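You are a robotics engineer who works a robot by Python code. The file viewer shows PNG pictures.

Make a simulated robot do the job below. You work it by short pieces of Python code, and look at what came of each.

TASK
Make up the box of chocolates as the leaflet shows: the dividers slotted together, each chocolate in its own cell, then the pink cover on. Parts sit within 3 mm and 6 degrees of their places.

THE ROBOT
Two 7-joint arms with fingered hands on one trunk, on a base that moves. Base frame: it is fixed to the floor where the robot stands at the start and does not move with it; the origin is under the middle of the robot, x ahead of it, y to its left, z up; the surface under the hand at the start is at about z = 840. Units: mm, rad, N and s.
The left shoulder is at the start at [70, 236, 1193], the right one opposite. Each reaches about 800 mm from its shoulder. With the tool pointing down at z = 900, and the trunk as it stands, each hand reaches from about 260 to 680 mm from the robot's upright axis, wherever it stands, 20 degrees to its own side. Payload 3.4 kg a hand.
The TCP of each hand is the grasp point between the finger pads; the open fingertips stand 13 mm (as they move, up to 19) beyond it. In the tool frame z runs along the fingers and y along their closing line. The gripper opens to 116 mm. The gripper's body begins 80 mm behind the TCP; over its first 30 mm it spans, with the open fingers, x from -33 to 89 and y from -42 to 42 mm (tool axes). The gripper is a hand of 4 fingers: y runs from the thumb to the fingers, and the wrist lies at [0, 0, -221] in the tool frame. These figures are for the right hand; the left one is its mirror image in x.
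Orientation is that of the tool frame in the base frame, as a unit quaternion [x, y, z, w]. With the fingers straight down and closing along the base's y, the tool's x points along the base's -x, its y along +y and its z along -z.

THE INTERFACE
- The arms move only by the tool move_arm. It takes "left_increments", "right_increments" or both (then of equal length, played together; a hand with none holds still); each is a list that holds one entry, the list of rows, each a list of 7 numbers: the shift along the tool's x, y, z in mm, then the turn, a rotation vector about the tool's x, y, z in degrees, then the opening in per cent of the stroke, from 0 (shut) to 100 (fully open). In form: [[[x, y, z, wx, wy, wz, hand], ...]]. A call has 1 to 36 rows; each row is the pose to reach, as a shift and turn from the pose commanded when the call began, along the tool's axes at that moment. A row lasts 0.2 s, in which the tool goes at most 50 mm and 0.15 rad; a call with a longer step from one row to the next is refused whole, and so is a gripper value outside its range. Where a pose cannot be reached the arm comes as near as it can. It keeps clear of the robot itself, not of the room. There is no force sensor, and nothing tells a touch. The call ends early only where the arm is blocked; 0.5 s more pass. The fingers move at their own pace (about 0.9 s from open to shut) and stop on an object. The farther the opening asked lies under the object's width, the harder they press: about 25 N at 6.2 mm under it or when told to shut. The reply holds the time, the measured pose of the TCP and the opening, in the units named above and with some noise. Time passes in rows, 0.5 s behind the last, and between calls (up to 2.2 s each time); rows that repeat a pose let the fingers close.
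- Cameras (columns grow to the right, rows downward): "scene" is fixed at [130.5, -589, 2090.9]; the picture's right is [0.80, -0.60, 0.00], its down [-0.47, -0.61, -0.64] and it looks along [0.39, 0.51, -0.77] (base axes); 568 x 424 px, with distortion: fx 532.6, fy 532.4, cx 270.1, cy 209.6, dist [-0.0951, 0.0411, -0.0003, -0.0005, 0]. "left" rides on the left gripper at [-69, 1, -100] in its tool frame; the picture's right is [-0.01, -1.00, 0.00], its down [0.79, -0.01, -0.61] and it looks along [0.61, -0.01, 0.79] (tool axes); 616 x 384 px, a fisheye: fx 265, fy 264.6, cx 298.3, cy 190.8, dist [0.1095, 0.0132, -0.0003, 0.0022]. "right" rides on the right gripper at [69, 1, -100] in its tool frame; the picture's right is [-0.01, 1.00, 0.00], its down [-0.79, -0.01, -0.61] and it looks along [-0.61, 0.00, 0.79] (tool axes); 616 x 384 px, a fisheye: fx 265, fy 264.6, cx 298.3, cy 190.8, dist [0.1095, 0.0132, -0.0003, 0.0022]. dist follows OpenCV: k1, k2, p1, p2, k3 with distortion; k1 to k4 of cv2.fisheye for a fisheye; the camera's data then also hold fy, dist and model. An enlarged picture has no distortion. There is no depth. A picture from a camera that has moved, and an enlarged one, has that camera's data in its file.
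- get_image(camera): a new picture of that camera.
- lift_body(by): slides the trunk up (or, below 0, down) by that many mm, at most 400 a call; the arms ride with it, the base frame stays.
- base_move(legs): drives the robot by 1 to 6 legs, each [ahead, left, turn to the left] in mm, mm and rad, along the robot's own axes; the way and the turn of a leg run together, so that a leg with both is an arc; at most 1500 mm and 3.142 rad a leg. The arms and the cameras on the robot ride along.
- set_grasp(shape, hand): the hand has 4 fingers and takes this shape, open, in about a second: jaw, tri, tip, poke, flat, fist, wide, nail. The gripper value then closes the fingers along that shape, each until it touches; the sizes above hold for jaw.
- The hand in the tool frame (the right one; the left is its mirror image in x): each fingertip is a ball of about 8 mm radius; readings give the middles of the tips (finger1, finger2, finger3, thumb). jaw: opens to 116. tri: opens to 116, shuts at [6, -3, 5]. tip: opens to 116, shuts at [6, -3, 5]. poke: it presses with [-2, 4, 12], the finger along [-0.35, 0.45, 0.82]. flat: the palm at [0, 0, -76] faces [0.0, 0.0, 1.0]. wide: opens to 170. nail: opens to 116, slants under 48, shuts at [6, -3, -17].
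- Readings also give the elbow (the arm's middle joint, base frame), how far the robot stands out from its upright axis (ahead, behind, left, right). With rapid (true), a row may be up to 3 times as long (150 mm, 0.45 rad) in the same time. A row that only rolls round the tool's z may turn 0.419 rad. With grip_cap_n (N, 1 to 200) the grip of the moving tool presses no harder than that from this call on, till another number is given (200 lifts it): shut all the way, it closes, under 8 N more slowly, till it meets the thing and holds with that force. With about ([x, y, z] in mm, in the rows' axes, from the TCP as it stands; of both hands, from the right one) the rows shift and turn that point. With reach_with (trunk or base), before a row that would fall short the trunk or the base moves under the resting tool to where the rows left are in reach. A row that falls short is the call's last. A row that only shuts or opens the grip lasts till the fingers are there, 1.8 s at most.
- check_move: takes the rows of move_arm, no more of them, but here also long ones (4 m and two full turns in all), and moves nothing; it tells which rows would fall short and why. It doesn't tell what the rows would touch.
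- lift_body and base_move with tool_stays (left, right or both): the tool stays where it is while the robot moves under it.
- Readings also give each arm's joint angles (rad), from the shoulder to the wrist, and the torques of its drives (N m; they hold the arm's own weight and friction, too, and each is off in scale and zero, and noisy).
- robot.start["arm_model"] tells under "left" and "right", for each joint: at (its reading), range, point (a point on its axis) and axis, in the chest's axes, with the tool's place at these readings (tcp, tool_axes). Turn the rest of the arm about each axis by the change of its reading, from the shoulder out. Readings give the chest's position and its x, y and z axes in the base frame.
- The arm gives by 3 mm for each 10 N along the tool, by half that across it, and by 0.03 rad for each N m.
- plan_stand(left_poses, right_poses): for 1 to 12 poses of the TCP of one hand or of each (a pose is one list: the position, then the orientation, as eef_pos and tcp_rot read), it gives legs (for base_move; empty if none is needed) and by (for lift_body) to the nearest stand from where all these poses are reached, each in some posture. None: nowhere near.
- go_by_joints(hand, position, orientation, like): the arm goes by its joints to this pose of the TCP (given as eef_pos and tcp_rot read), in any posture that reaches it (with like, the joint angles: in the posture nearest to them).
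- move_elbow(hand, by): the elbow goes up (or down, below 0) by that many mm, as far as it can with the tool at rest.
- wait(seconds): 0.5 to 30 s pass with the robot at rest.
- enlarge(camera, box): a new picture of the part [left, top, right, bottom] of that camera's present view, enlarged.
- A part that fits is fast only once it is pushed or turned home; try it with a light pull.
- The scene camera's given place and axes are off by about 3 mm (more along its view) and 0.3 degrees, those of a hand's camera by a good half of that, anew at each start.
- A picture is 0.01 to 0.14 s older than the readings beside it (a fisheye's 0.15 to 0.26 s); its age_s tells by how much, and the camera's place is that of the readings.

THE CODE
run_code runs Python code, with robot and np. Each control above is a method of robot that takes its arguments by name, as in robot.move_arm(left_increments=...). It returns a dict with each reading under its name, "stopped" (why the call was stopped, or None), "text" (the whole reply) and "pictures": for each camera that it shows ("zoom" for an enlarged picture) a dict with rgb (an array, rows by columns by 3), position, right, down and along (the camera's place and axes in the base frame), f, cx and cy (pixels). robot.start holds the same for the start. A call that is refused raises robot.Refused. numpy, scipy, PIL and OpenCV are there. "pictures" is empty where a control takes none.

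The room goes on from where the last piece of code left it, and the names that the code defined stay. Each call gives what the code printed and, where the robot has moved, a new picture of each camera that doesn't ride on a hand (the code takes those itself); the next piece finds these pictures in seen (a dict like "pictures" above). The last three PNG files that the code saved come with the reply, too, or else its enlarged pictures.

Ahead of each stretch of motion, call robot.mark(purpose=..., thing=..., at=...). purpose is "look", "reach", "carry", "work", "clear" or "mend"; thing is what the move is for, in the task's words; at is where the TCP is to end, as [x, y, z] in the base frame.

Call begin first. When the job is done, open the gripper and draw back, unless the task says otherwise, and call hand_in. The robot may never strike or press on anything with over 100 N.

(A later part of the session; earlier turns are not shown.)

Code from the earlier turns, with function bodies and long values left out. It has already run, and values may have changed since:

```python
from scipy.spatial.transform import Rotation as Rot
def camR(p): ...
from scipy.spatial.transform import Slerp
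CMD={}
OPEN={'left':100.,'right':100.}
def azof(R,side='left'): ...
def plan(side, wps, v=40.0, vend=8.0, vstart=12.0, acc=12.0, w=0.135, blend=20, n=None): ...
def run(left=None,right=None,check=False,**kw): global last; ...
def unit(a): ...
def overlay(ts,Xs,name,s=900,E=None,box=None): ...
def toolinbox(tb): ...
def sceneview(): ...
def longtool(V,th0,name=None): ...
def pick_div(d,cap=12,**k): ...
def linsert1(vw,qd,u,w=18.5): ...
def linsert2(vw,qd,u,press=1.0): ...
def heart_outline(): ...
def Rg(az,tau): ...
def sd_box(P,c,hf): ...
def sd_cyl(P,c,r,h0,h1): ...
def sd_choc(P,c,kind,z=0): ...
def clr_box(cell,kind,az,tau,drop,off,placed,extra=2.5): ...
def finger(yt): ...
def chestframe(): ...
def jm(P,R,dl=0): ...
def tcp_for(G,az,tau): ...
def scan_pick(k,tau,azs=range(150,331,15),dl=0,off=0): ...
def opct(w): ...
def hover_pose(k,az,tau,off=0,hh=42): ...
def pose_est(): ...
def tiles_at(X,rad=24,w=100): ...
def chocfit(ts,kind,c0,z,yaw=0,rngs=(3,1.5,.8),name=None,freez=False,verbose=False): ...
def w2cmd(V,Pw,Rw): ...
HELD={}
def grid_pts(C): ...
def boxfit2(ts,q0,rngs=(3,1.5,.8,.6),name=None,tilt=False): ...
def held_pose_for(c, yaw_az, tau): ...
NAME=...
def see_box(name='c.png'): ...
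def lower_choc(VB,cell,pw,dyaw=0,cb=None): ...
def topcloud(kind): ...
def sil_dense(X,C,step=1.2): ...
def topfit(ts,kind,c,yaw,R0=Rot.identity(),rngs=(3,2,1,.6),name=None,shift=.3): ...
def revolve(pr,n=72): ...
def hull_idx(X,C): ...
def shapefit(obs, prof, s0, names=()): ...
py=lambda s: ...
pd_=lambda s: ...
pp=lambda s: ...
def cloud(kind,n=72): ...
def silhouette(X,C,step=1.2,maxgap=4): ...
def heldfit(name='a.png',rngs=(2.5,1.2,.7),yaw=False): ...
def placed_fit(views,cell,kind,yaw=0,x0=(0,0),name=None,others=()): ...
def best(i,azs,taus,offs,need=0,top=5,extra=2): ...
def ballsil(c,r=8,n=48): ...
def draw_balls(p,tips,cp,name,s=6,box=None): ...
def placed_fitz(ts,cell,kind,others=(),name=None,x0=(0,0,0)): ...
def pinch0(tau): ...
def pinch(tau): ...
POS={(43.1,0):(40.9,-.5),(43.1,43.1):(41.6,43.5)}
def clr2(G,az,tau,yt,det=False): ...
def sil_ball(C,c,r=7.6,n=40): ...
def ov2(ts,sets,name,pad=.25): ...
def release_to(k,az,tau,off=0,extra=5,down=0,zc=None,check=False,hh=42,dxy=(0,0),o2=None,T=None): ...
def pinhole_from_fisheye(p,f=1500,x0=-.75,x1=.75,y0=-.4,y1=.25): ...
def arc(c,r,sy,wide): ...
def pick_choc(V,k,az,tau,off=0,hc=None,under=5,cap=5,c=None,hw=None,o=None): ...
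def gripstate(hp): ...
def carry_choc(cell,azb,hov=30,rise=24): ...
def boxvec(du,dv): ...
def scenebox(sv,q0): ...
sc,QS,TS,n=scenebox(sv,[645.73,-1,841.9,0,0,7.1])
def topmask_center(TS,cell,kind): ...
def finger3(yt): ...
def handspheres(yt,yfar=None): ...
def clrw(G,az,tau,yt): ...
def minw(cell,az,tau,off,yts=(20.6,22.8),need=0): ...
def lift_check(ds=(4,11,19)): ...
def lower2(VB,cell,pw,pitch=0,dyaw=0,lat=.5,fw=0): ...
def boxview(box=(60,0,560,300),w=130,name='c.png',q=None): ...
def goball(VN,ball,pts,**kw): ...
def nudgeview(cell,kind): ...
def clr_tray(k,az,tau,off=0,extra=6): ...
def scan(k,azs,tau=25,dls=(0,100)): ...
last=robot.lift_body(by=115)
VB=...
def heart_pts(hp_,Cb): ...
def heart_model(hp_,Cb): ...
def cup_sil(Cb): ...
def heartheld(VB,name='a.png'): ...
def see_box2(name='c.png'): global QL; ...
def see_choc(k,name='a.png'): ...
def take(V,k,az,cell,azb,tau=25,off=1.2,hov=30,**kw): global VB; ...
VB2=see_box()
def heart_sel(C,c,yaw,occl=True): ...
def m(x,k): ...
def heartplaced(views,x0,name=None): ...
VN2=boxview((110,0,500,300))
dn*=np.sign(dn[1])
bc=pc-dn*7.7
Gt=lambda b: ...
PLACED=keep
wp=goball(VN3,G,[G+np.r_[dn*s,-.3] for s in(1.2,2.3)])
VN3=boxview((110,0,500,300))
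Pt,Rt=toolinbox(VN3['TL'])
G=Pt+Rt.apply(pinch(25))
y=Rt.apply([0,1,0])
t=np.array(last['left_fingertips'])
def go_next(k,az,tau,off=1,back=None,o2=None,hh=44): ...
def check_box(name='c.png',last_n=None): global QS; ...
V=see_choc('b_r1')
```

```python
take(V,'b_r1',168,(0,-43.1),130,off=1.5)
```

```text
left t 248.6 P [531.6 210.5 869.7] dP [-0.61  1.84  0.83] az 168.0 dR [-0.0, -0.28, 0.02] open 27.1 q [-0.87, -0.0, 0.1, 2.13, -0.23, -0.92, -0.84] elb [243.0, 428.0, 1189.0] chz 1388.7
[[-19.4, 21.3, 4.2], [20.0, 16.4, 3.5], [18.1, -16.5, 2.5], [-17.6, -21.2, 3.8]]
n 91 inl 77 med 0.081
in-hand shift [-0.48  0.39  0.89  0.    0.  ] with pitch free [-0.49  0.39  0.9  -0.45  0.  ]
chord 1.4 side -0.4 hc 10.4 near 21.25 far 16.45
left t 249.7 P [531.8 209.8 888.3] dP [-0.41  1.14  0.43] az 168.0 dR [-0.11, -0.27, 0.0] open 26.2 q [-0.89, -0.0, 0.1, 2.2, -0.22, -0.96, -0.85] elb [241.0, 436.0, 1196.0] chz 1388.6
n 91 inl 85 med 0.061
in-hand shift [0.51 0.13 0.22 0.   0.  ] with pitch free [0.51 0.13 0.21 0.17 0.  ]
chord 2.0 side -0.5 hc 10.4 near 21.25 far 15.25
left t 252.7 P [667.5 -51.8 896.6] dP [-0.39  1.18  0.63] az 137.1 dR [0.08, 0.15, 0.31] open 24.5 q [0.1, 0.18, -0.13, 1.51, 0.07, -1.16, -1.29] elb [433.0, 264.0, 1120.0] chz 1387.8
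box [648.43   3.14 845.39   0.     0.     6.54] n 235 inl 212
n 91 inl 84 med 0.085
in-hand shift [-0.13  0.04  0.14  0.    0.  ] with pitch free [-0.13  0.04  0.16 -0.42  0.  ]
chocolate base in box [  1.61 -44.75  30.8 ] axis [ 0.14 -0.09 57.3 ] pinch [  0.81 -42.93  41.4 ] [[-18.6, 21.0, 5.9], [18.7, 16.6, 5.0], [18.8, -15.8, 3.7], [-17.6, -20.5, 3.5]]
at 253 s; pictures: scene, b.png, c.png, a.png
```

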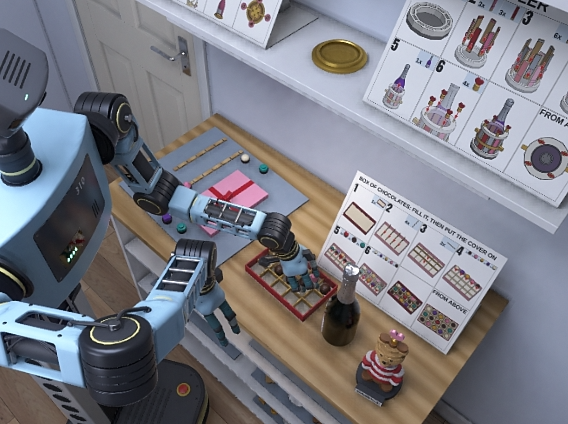

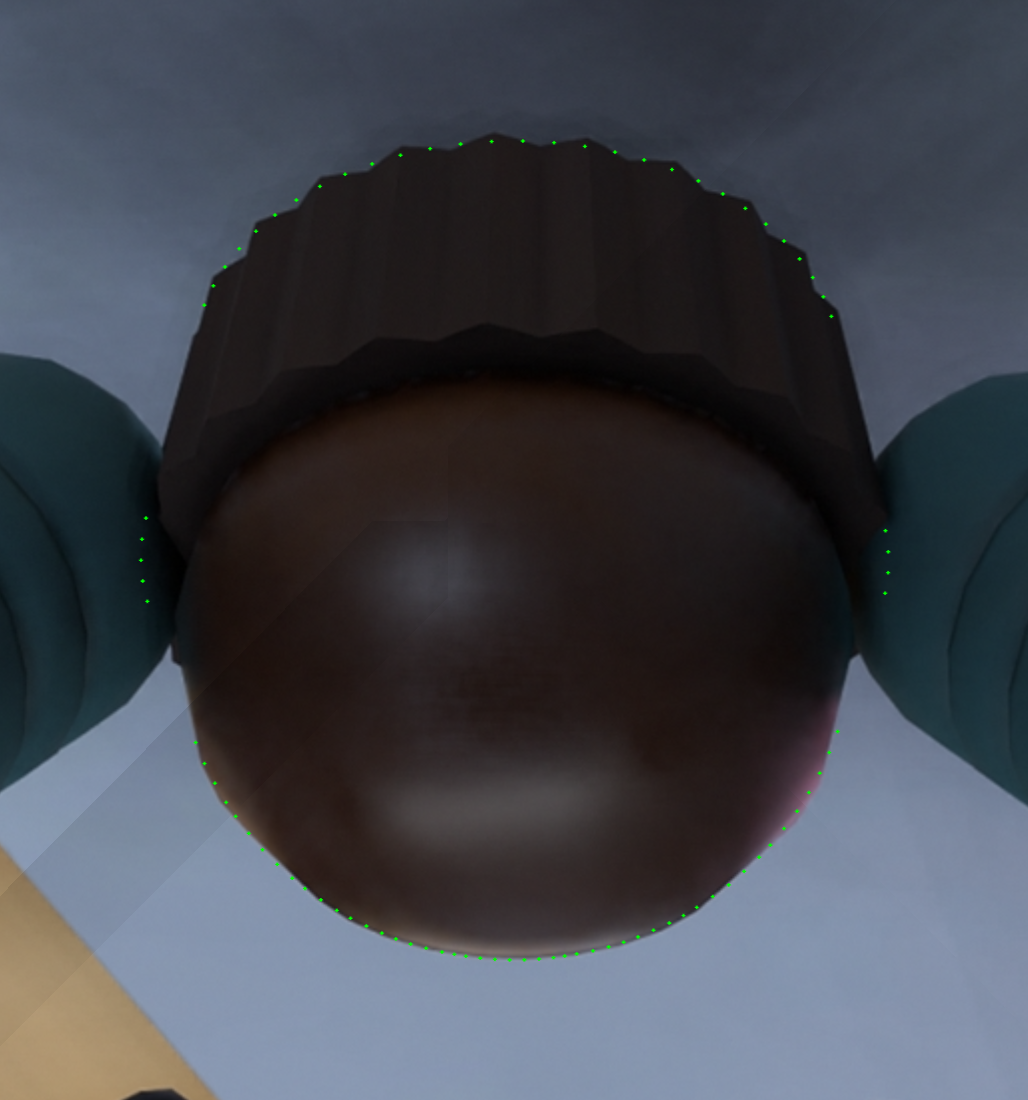

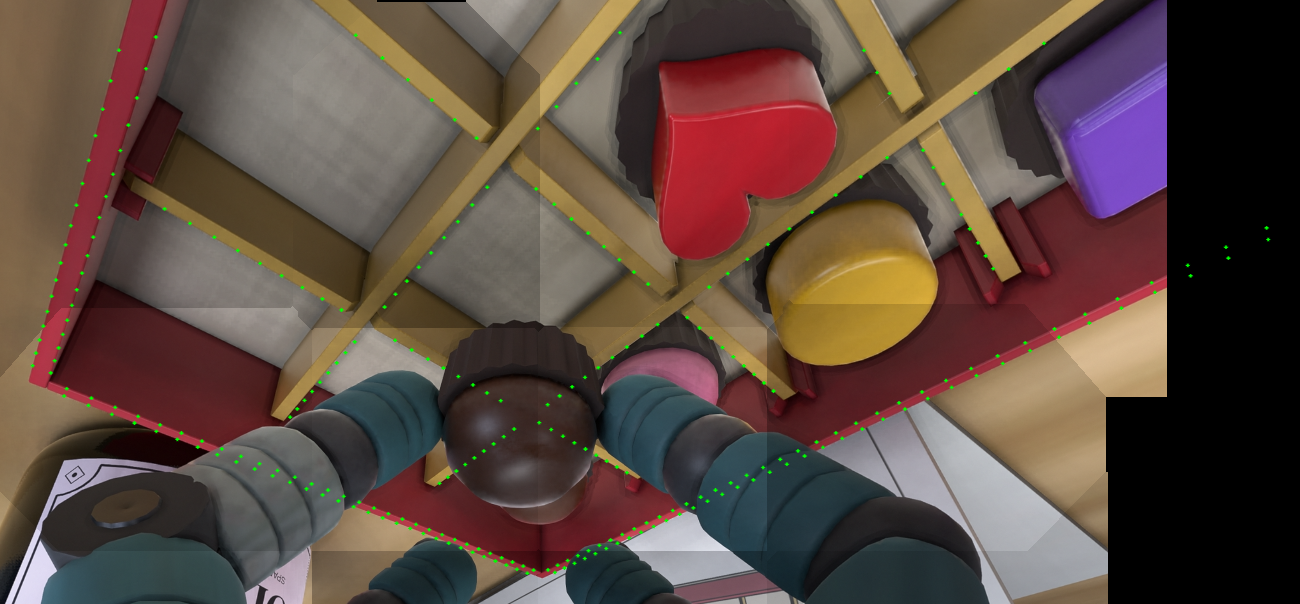

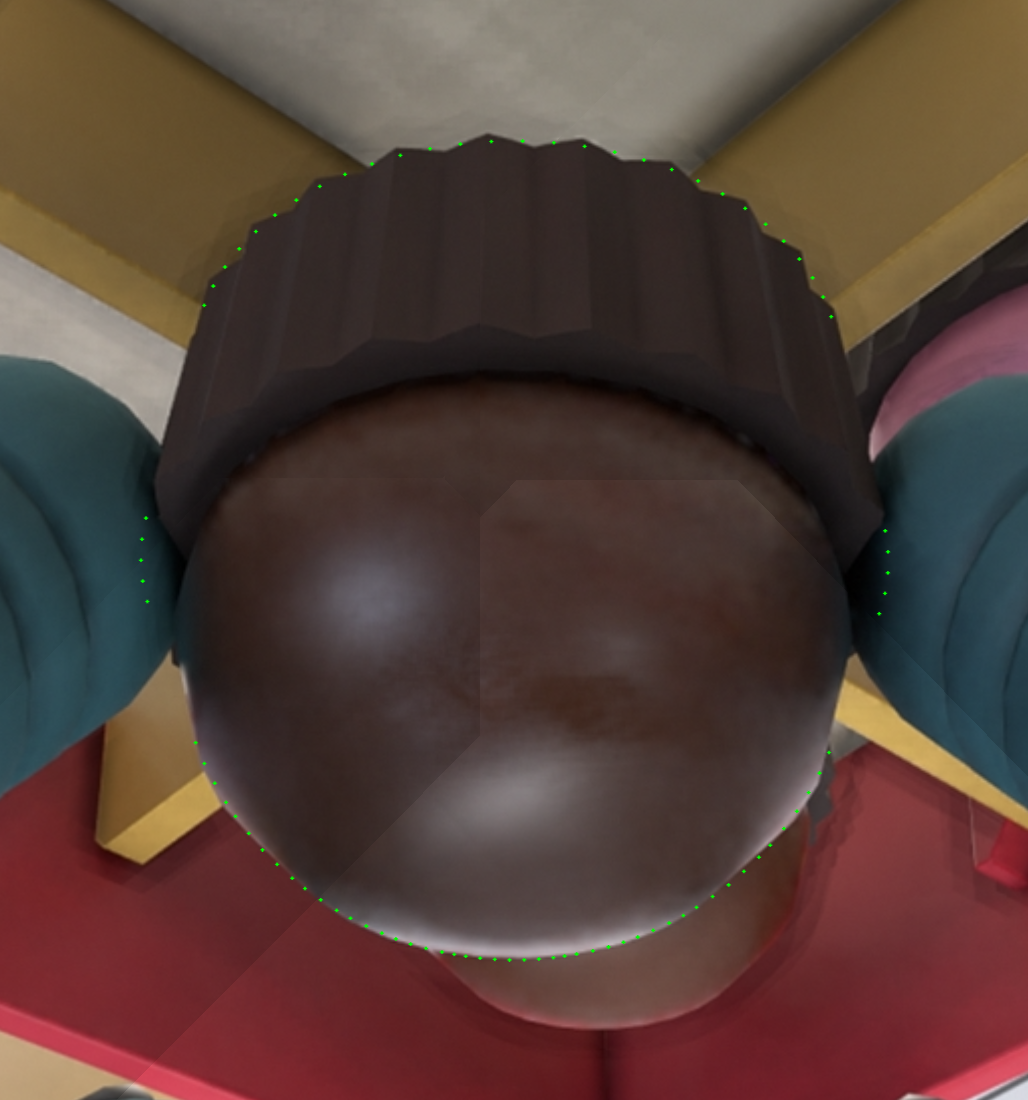

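```python
def put(cell,w,pitch=0,tol=1.1):
    global VB2
    lower2(VB,cell,w,pitch=pitch); VB2=see_box(); Pt,Rt=toolinbox(VB2['TL']); G=Pt+Rt.apply(pinch(HELD['tau'])); y=unit(Rt.apply([0,1,0])*[1,1,0])
    c=VB2['cb']+VB2['Rb'].apply([0,0,11]); c=c+y*np.dot(G-c,y)*.5; err=c[:2]-cell; print('expected landing error',err,'pinch w',G[2]); return err,G[2]
for tau in(25,29): scan('t_near',(200,210,220),tau,dls=(0,))
err,w=put((0,-43.1),27.8)
```

```text
t_near 200 25 clr 2.2 (0, (0.17, -0.55, 326), (0.09, -0.68, 282))
t_near 210 25 clr 1.2 (0, (0.27, 0.97, 326), (0.13, -0.42, 283))
t_near 220 25 clr 1.2 (0, (0.3, 1.12, 328), (0.17, -0.22, 285))
t_near 200 29 clr 3.4 (0, (0.18, 0.77, 328), (0.08, -0.58, 284))
t_near 210 29 clr 3.7 (0, (0.36, 1.0, 329), (0.18, 1.06, 285))
t_near 220 29 clr 3.7 (0, (0.37, 1.1, 331), (0.21, 1.16, 288))
tool z in box [ 0.27 -0.32 -0.91] -> [ 0.27 -0.32 -0.91]
left t 254.3 P [666.4 -50.8 883. ] dP [0.45 0.94 0.64] az 137.2 dR [0.01, 0.06, 0.42] open 25.6 q [0.09, 0.16, -0.12, 1.47, 0.06, -1.12, -1.3] elb [426.0, 267.0, 1123.0] chz 1388.3
box [649.32   2.27 845.77   0.     0.     6.58] n 203 inl 186
n 90 inl 79 med 0.101
in-hand shift [0.04 0.27 0.31 0.   0.  ] with pitch free [0.04 0.27 0.31 0.02 0.  ]
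chocolate base in box [ -0.29 -42.78  16.75] axis [ 0.14 -0.09 57.3 ] pinch [ -1.06 -40.64  27.42] [[-18.9, 20.8, 4.7], [18.8, 15.6, 2.7], [18.6, -15.8, 3.9], [-17.6, -20.5, 3.5]]
expected landing error [0.04 0.56] pinch w 27.420804848183614
at 255 s; pictures: scene, c.png, a.png
```

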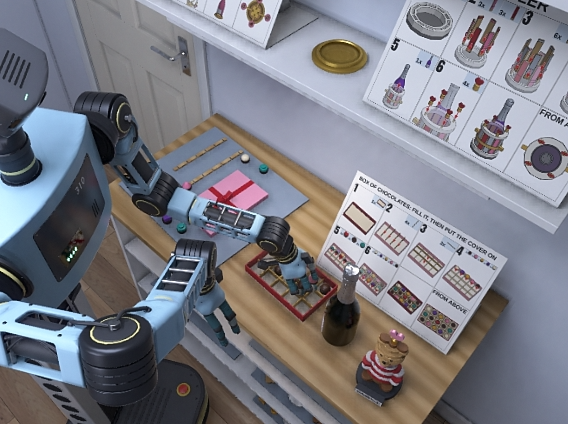

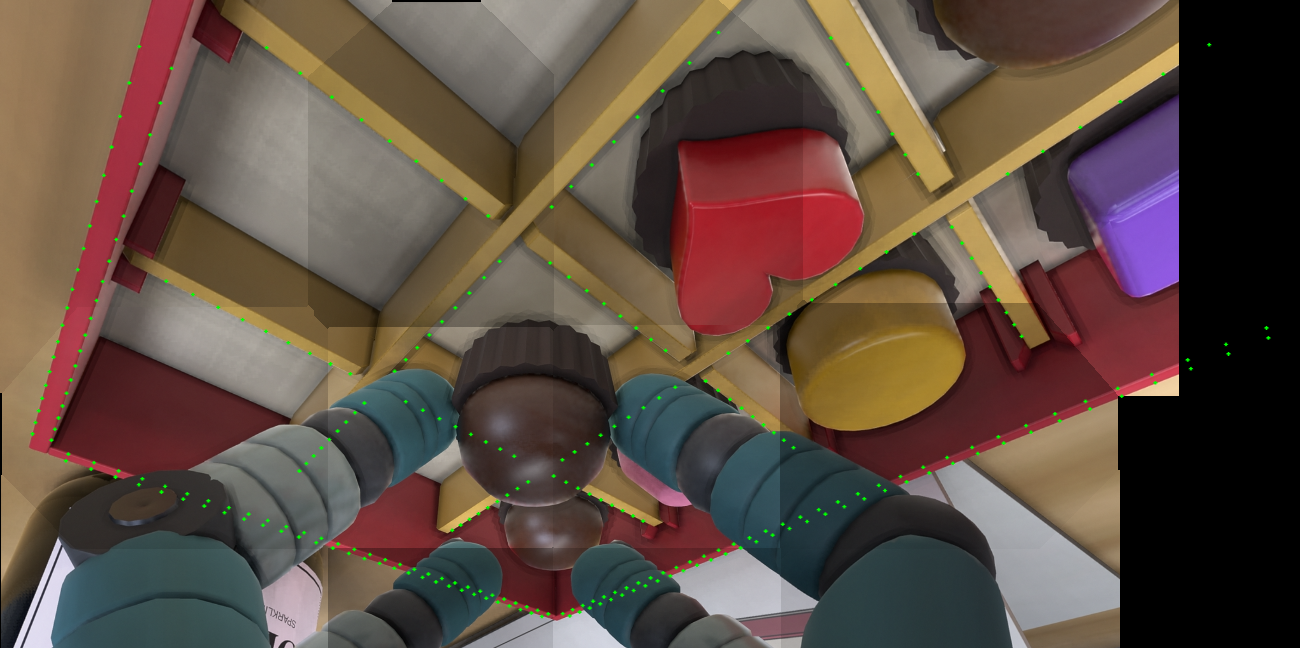

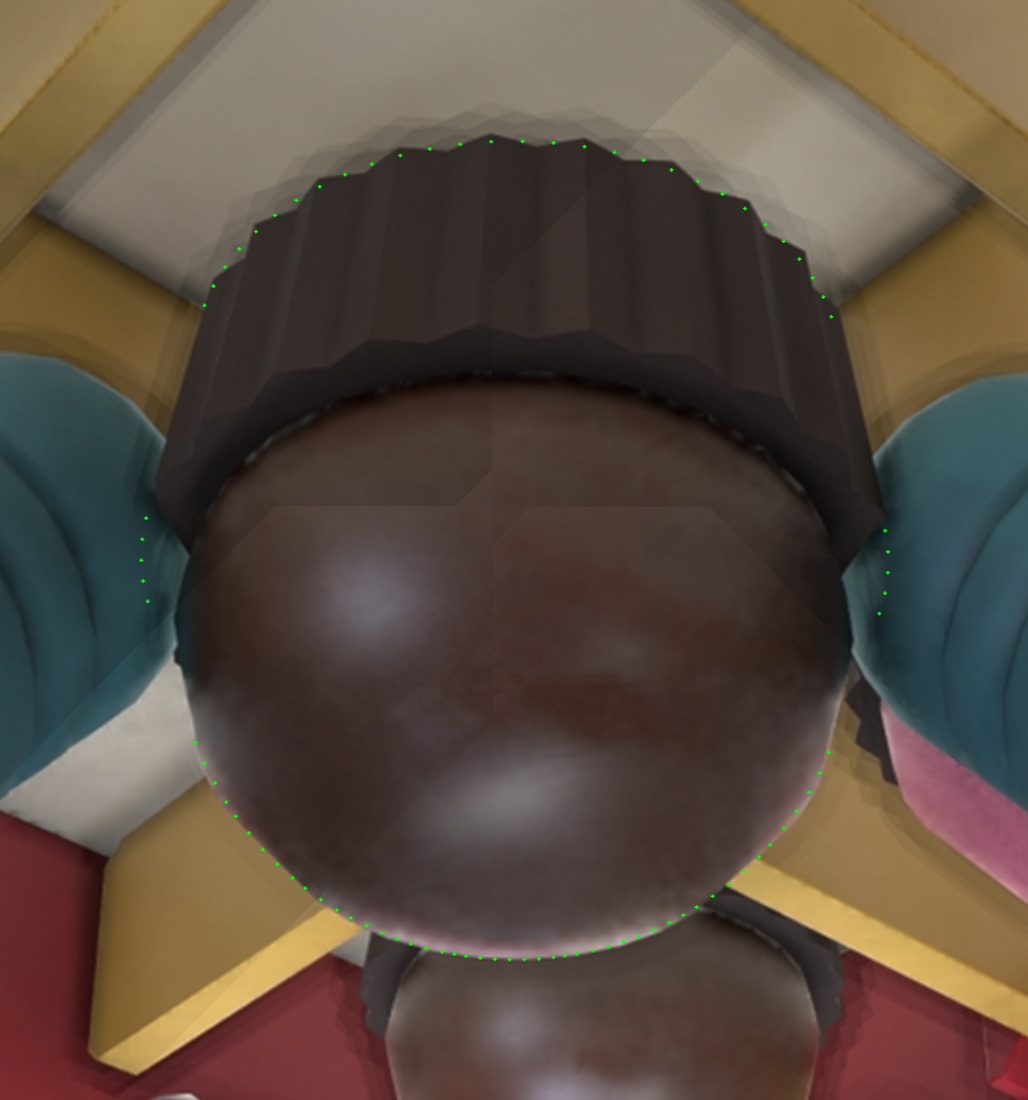

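```python
release_to('t_near',213,29,off=1,extra=4.5,hh=44,o2=opct(37))
PLACED.append(((0,-43.1),'dome',0))
TS=check_box(last_n=3)
V=see_choc('t_near')
```

```text
left t 259.1 P [515.5 334.6 903.9] dP [-0.91 -0.14 -0.32] az 212.9 dR [-0.03, -0.24, -0.14] open 36.7 q [-1.04, -0.16, 0.23, 2.27, -0.4, -1.07, -0.18] elb [193.0, 431.0, 1228.0] chz 1388.5
scene box [647.44  -0.08 841.64  -0.07   0.15   6.82] 372 400
n 113 inl 106 med 0.069
heart [0 0] off [1.66 0.63] |1.8| yaw 182.4 91 102
dome [ 0. 43.] off [-1.01 -1.18] |1.5|  54 54
dome [  0. -43.] off [-0.15  1.62] |1.6|  66 66
t_near fit [500.78 324.72 849.8    1.  ] free z [501.23 325.   849.11   1.  ] 74 74 expected [502.49 325.67   1.  ]
at 260 s; pictures: scene, c.png, a.png
```

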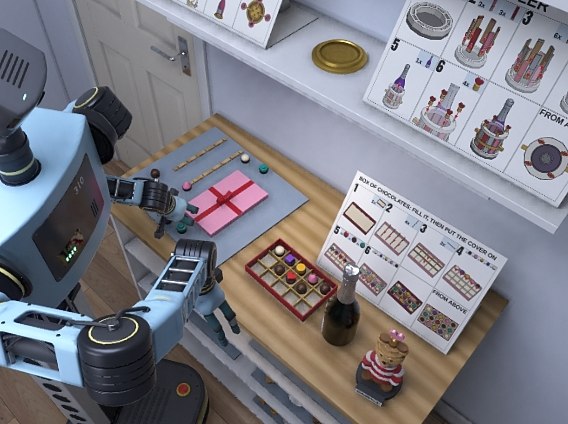

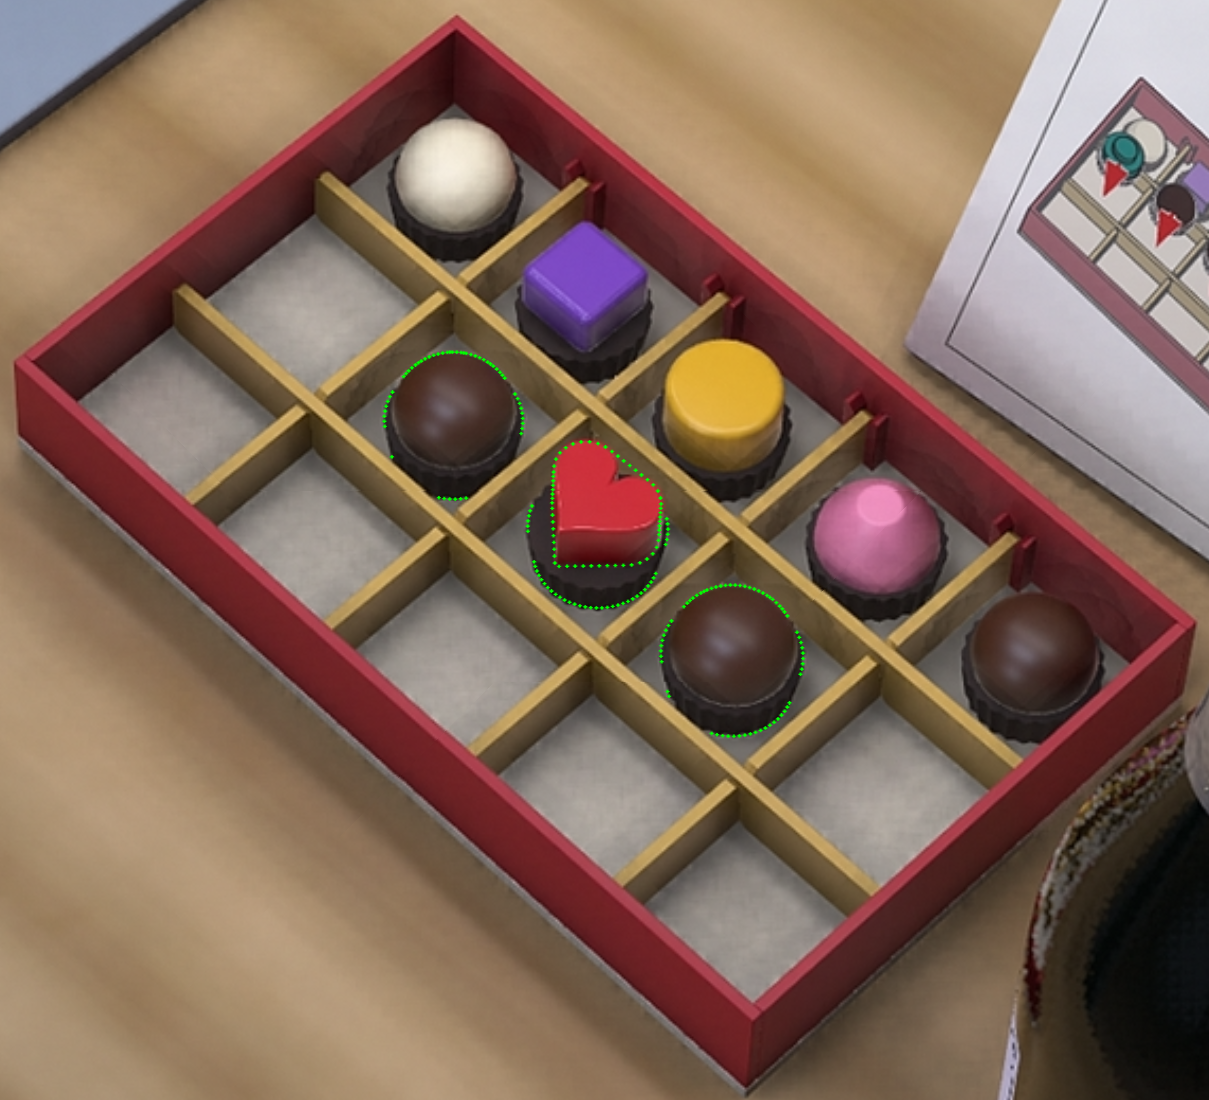

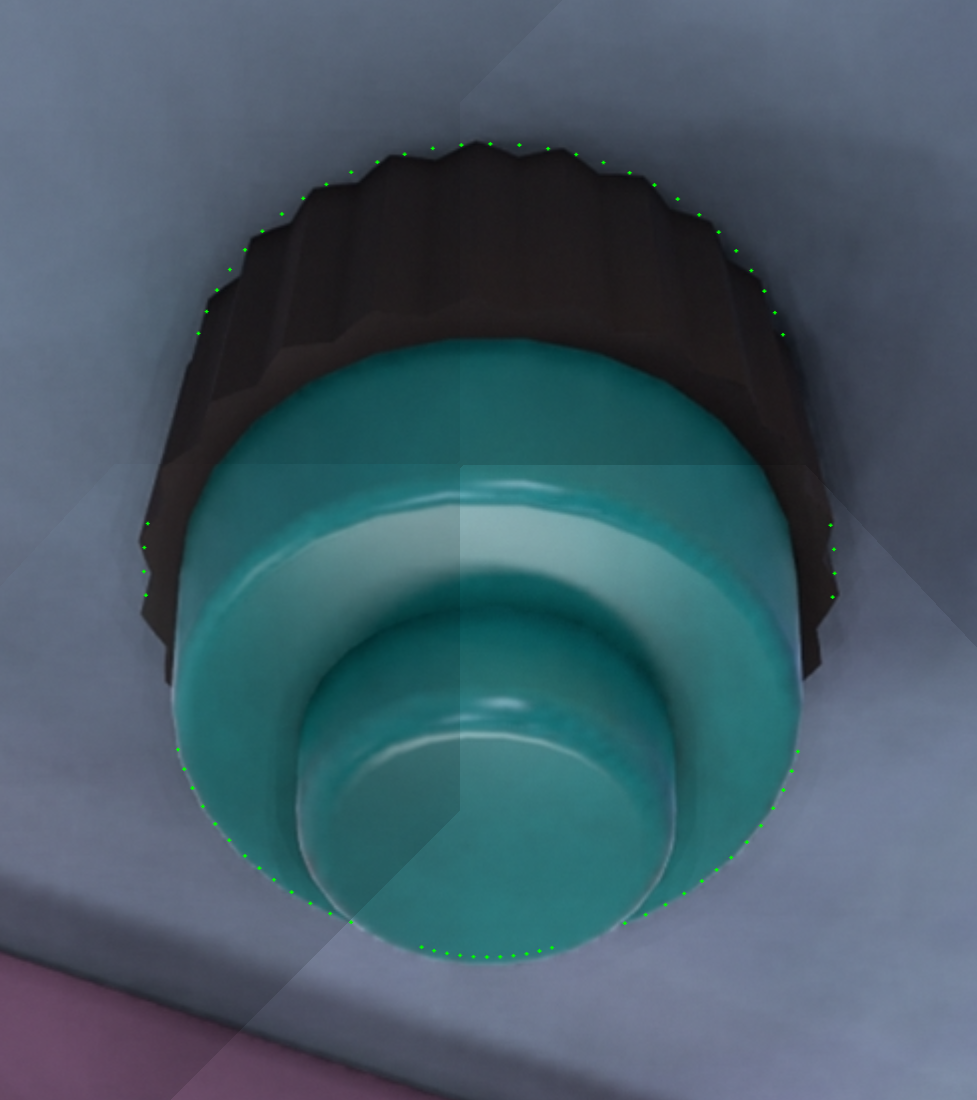

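```python
for az in(235,240,245,250): print(az,[[clr2((0,86.2,w),az,29,yt,True) for yt in(21,24.2)] for w in(28,)])
take(V,'t_near',213,(0,86.2),243,tau=29,off=1.3)
```

```text
235 [[(np.float64(0.2), np.float64(7.6)), (np.float64(-1.9), np.float64(6.0))]]
240 [[(np.float64(0.6), np.float64(6.6)), (np.float64(-0.2), np.float64(4.5))]]
245 [[(np.float64(0.6), np.float64(5.9)), (np.float64(1.2), np.float64(3.4))]]
250 [[(np.float64(0.6), np.float64(5.7)), (np.float64(2.1), np.float64(2.8))]]
left t 261.7 P [514.7 334.3 870.5] dP [-0.82  0.25  0.69] az 213.5 dR [-0.32, -0.1, 0.28] open 27.1 q [-0.97, -0.16, 0.23, 2.13, -0.43, -1.01, -0.14] elb [201.0, 422.0, 1212.0] chz 1388.5
[[-19.4, 22.3, 4.3], [18.9, 16.8, 2.8], [18.5, -16.1, 2.3], [-17.9, -19.7, 4.7]]
n 79 inl 70 med 0.077
in-hand shift [-1.18  0.63  0.52  0.    0.  ] with pitch free [-1.17  0.64  0.59 -1.42  0.  ]
chord 0.5 side -0.6 hc 10.4 near 21.0 far 16.450000000000003
left t 262.9 P [515.3 334.6 888.1] dP [-0.22  0.55 -0.71] az 213.4 dR [0.07, 0.14, 0.4] open 25.3 q [-1.0, -0.16, 0.23, 2.21, -0.42, -1.06, -0.17] elb [198.0, 425.0, 1220.0] chz 1388.5
n 79 inl 70 med 0.058
in-hand shift [0.45 0.23 0.47 0.   0.  ] with pitch free [ 0.45  0.25  0.5  -0.53  0.  ]
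chord 1.1 side -0.9 hc 10.6 near 21.6 far 17.8
left t 265.7 P [645. 103. 898.] dP [-0.15  1.03  0.56] az 249.6 dR [-0.01, 0.21, -0.11] open 23.9 q [0.16, -0.15, 0.22, 1.43, -0.66, -1.72, 0.31] elb [380.0, 205.0, 1125.0] chz 1387.8
box [649.36  -0.92 845.91   0.     0.     6.75] n 147 inl 134
n 79 inl 75 med 0.072
in-hand shift [ 0.04 -0.02 -0.19  0.    0.  ] with pitch free [ 0.02 -0.02 -0.2  -0.57  0.  ]
chocolate base in box [ 1.38 88.55 30.79] axis [-0.25  0.31 57.3 ] pinch [ 0.08 88.03 41.22] [[-19.3, 22.3, 5.6], [19.0, 16.0, 3.3], [19.2, -16.4, 3.4], [-17.6, -20.1, 3.5]]
at 266 s; pictures: scene, b.png, c.png, a.png
```

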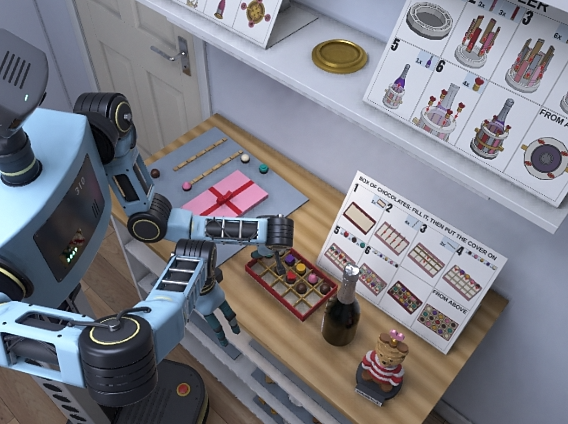

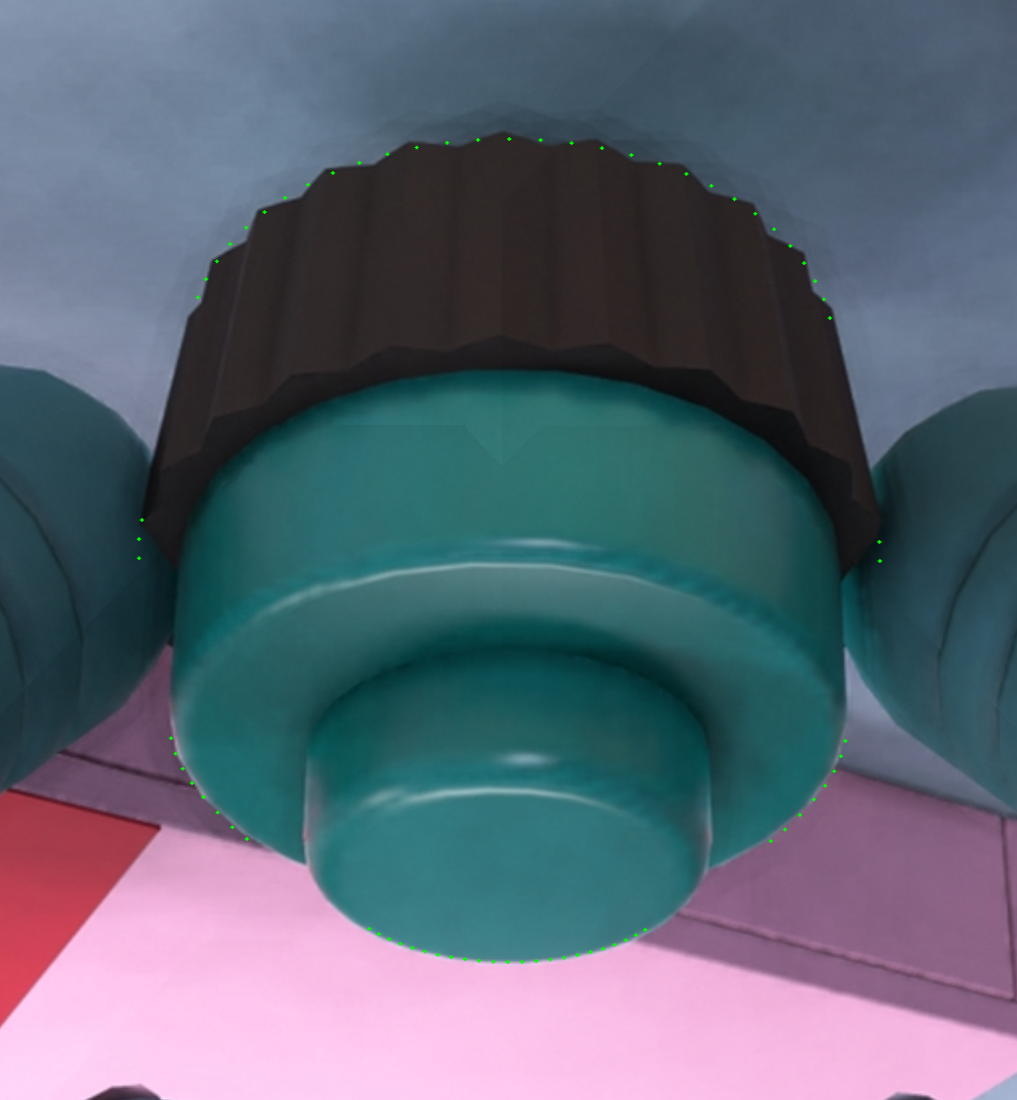

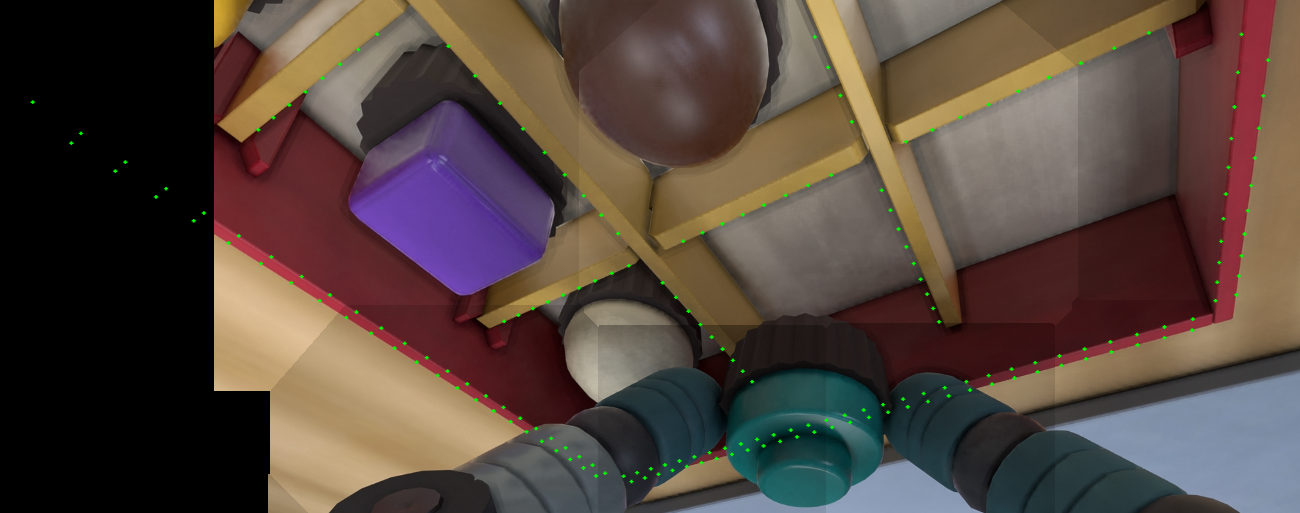

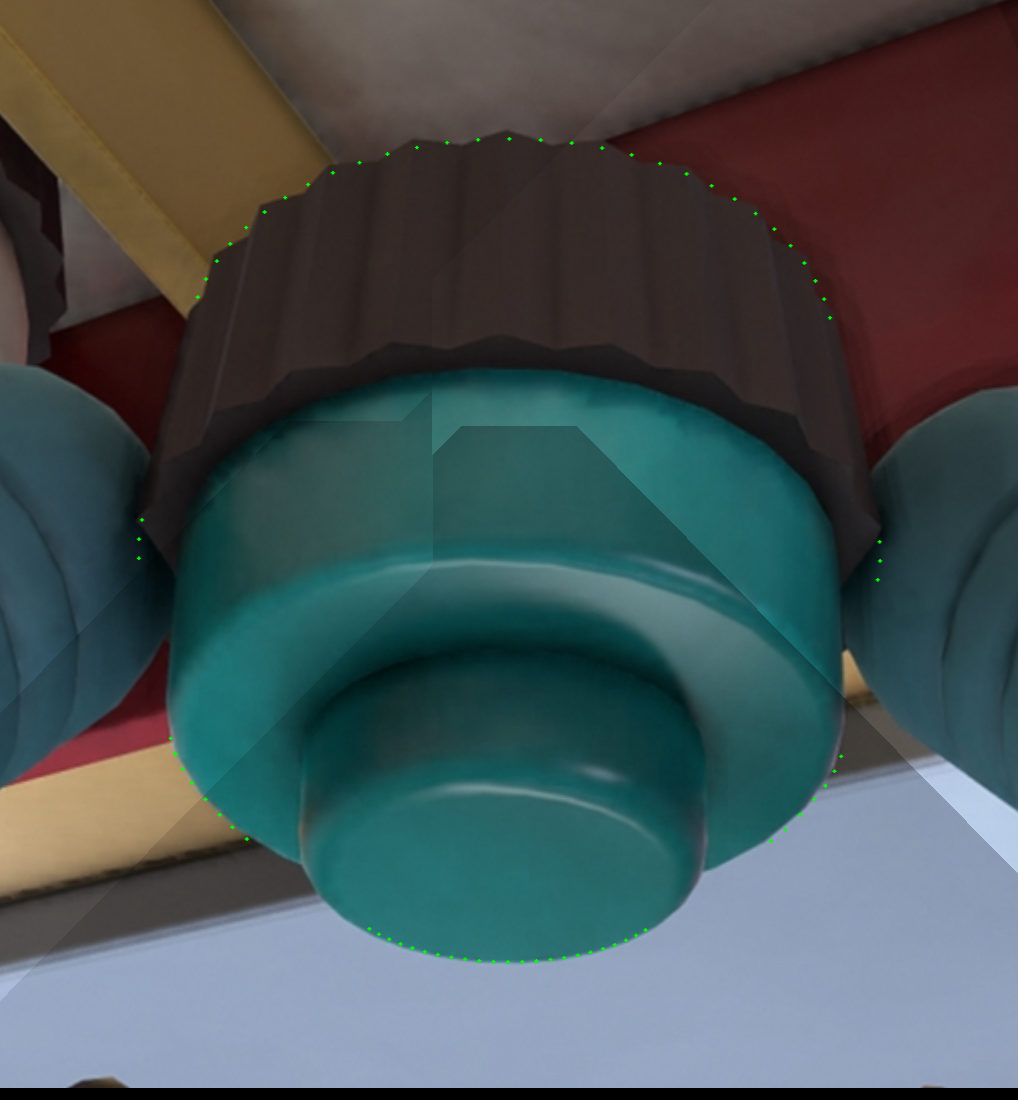

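```python
def put(cell,w,pitch=0,dyaw=0):
    global VB2
    lower2(VB,cell,w,pitch=pitch,dyaw=dyaw); VB2=see_box(); Pt,Rt=toolinbox(VB2['TL']); G=Pt+Rt.apply(pinch(HELD['tau'])); y=unit(Rt.apply([0,1,0])*[1,1,0])
    c=VB2['cb']+VB2['Rb'].apply([0,0,11]); c=c+y*np.dot(G-c,y)*.5; err=c[:2]-cell; print('expected landing error',err,'pinch w',G[2],'clearance open',clr2(G,azof(Rt,'left'),HELD['tau'],24.2,True)); return err,G[2]
err,w=put((0,86.2),28.2,dyaw=4)
```

```text
tool z in box [ 0.22  0.43 -0.88] -> [ 0.19  0.44 -0.88]
left t 267.4 P [643.9 101.5 884.7] dP [0.59 1.8  0.28] az 253.8 dR [0.01, -0.07, -0.03] open 24.9 q [0.2, -0.16, 0.24, 1.35, -0.66, -1.7, 0.4] elb [380.0, 194.0, 1126.0] chz 1387.8
box [650.01  -0.08 845.61   0.     0.     6.46] n 155 inl 140
n 79 inl 74 med 0.070
in-hand shift [ 0.04  0.01 -0.36  0.    0.  ] with pitch free [ 0.02  0.01 -0.36 -0.56  0.  ]
chocolate base in box [-0.33 85.67 17.87] axis [-0.09 -0.02 57.3 ] pinch [-1.53 85.09 28.15] [[-19.3, 22.3, 5.6], [19.4, 15.1, 3.3], [19.4, -14.8, 3.5], [-18.3, -20.4, 3.9]]
expected landing error [-0.75 -0.37] pinch w 28.152688439988975 clearance open (np.float64(1.6), np.float64(4.7))
at 268 s; pictures: scene, c.png, a.png
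```

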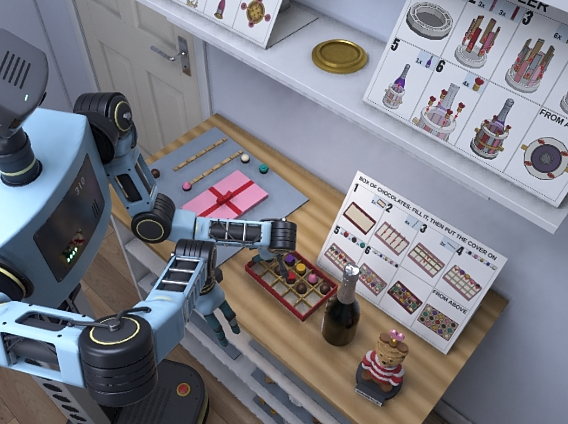

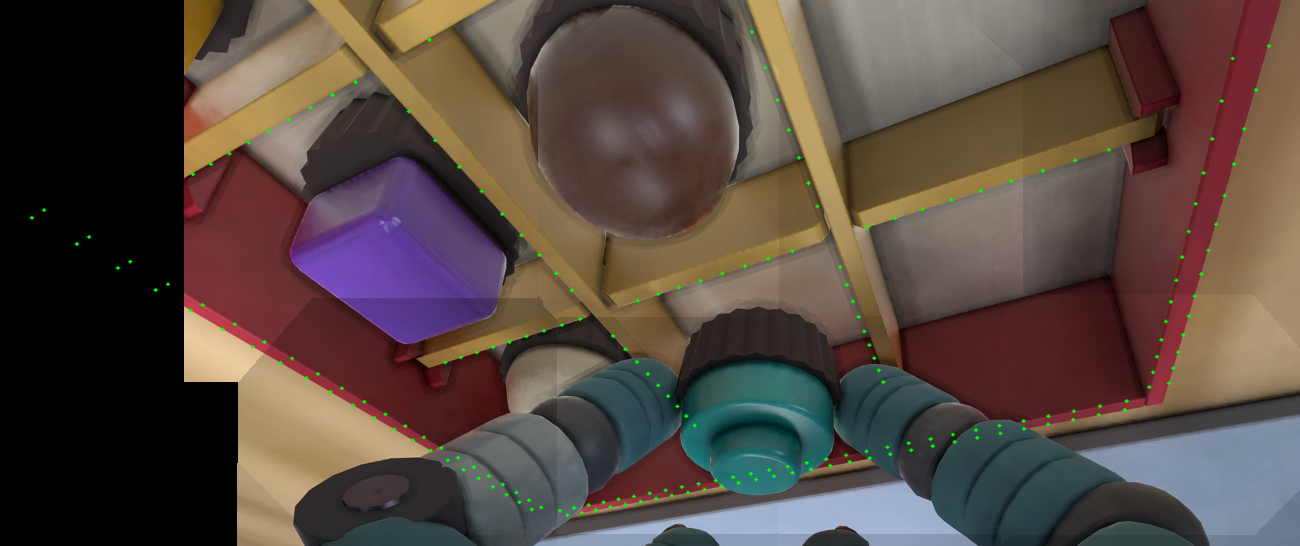

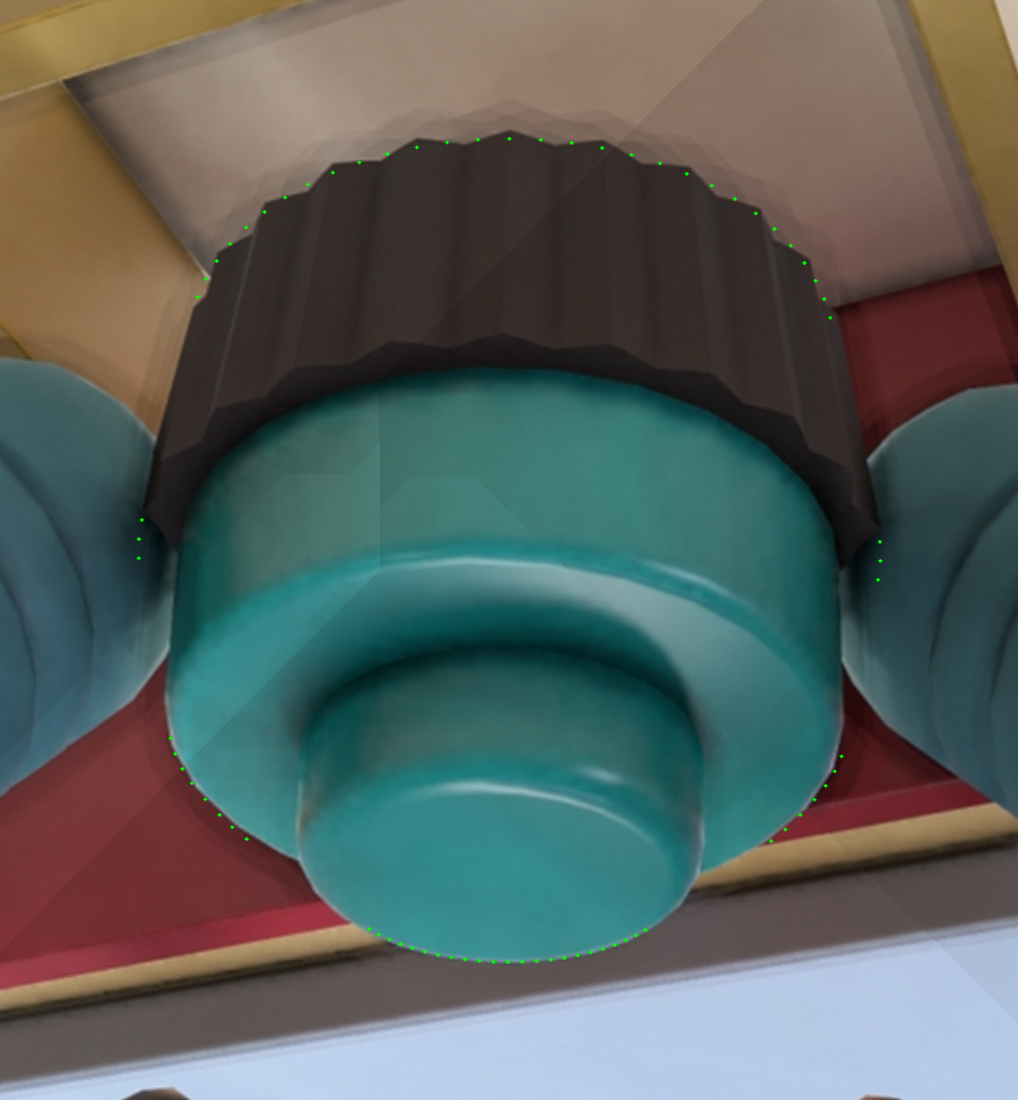

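```python
release_to('t_far',170,25,off=1,extra=4.2,hh=44,o2=opct(38))
PLACED.append(((0,86.2),'teal',0))
TS=check_box(last_n=6)
V=see_choc('t_far')
```

```text
left t 273.1 P [855.4 371.2 902.7] dP [-0.25  0.56 -0.27] az 170.4 dR [-0.11, -0.16, 0.34] open 37.6 q [-0.33, 0.64, 0.61, 1.25, 0.71, -0.95, -1.53] elb [466.0, 428.0, 1182.0] chz 1387.6
scene box [647.35  -0.19 841.83  -0.09   0.15   6.81] 370 400
dome [43. 86.] off [0.3  0.18] |0.3|  58 58
dome [ 43. -86.] off [ 1.5  -0.79] |1.7|  62 62
n 113 inl 106 med 0.065
heart [0 0] off [1.67 0.64] |1.8| yaw 182.4 89 102
dome [ 0. 43.] off [-1.   -1.17] |1.5|  54 54
dome [  0. -43.] off [-0.12  1.64] |1.6|  66 66
teal [ 0. 86.] off [-0.45  0.11] |0.5|  52 52
t_far fit [836.87 376.42 849.8    6.91] free z [837.26 376.38 849.37   6.91] 74 74 expected [838.57 373.63   6.91]
at 274 s; pictures: scene, c.png, a.png
```

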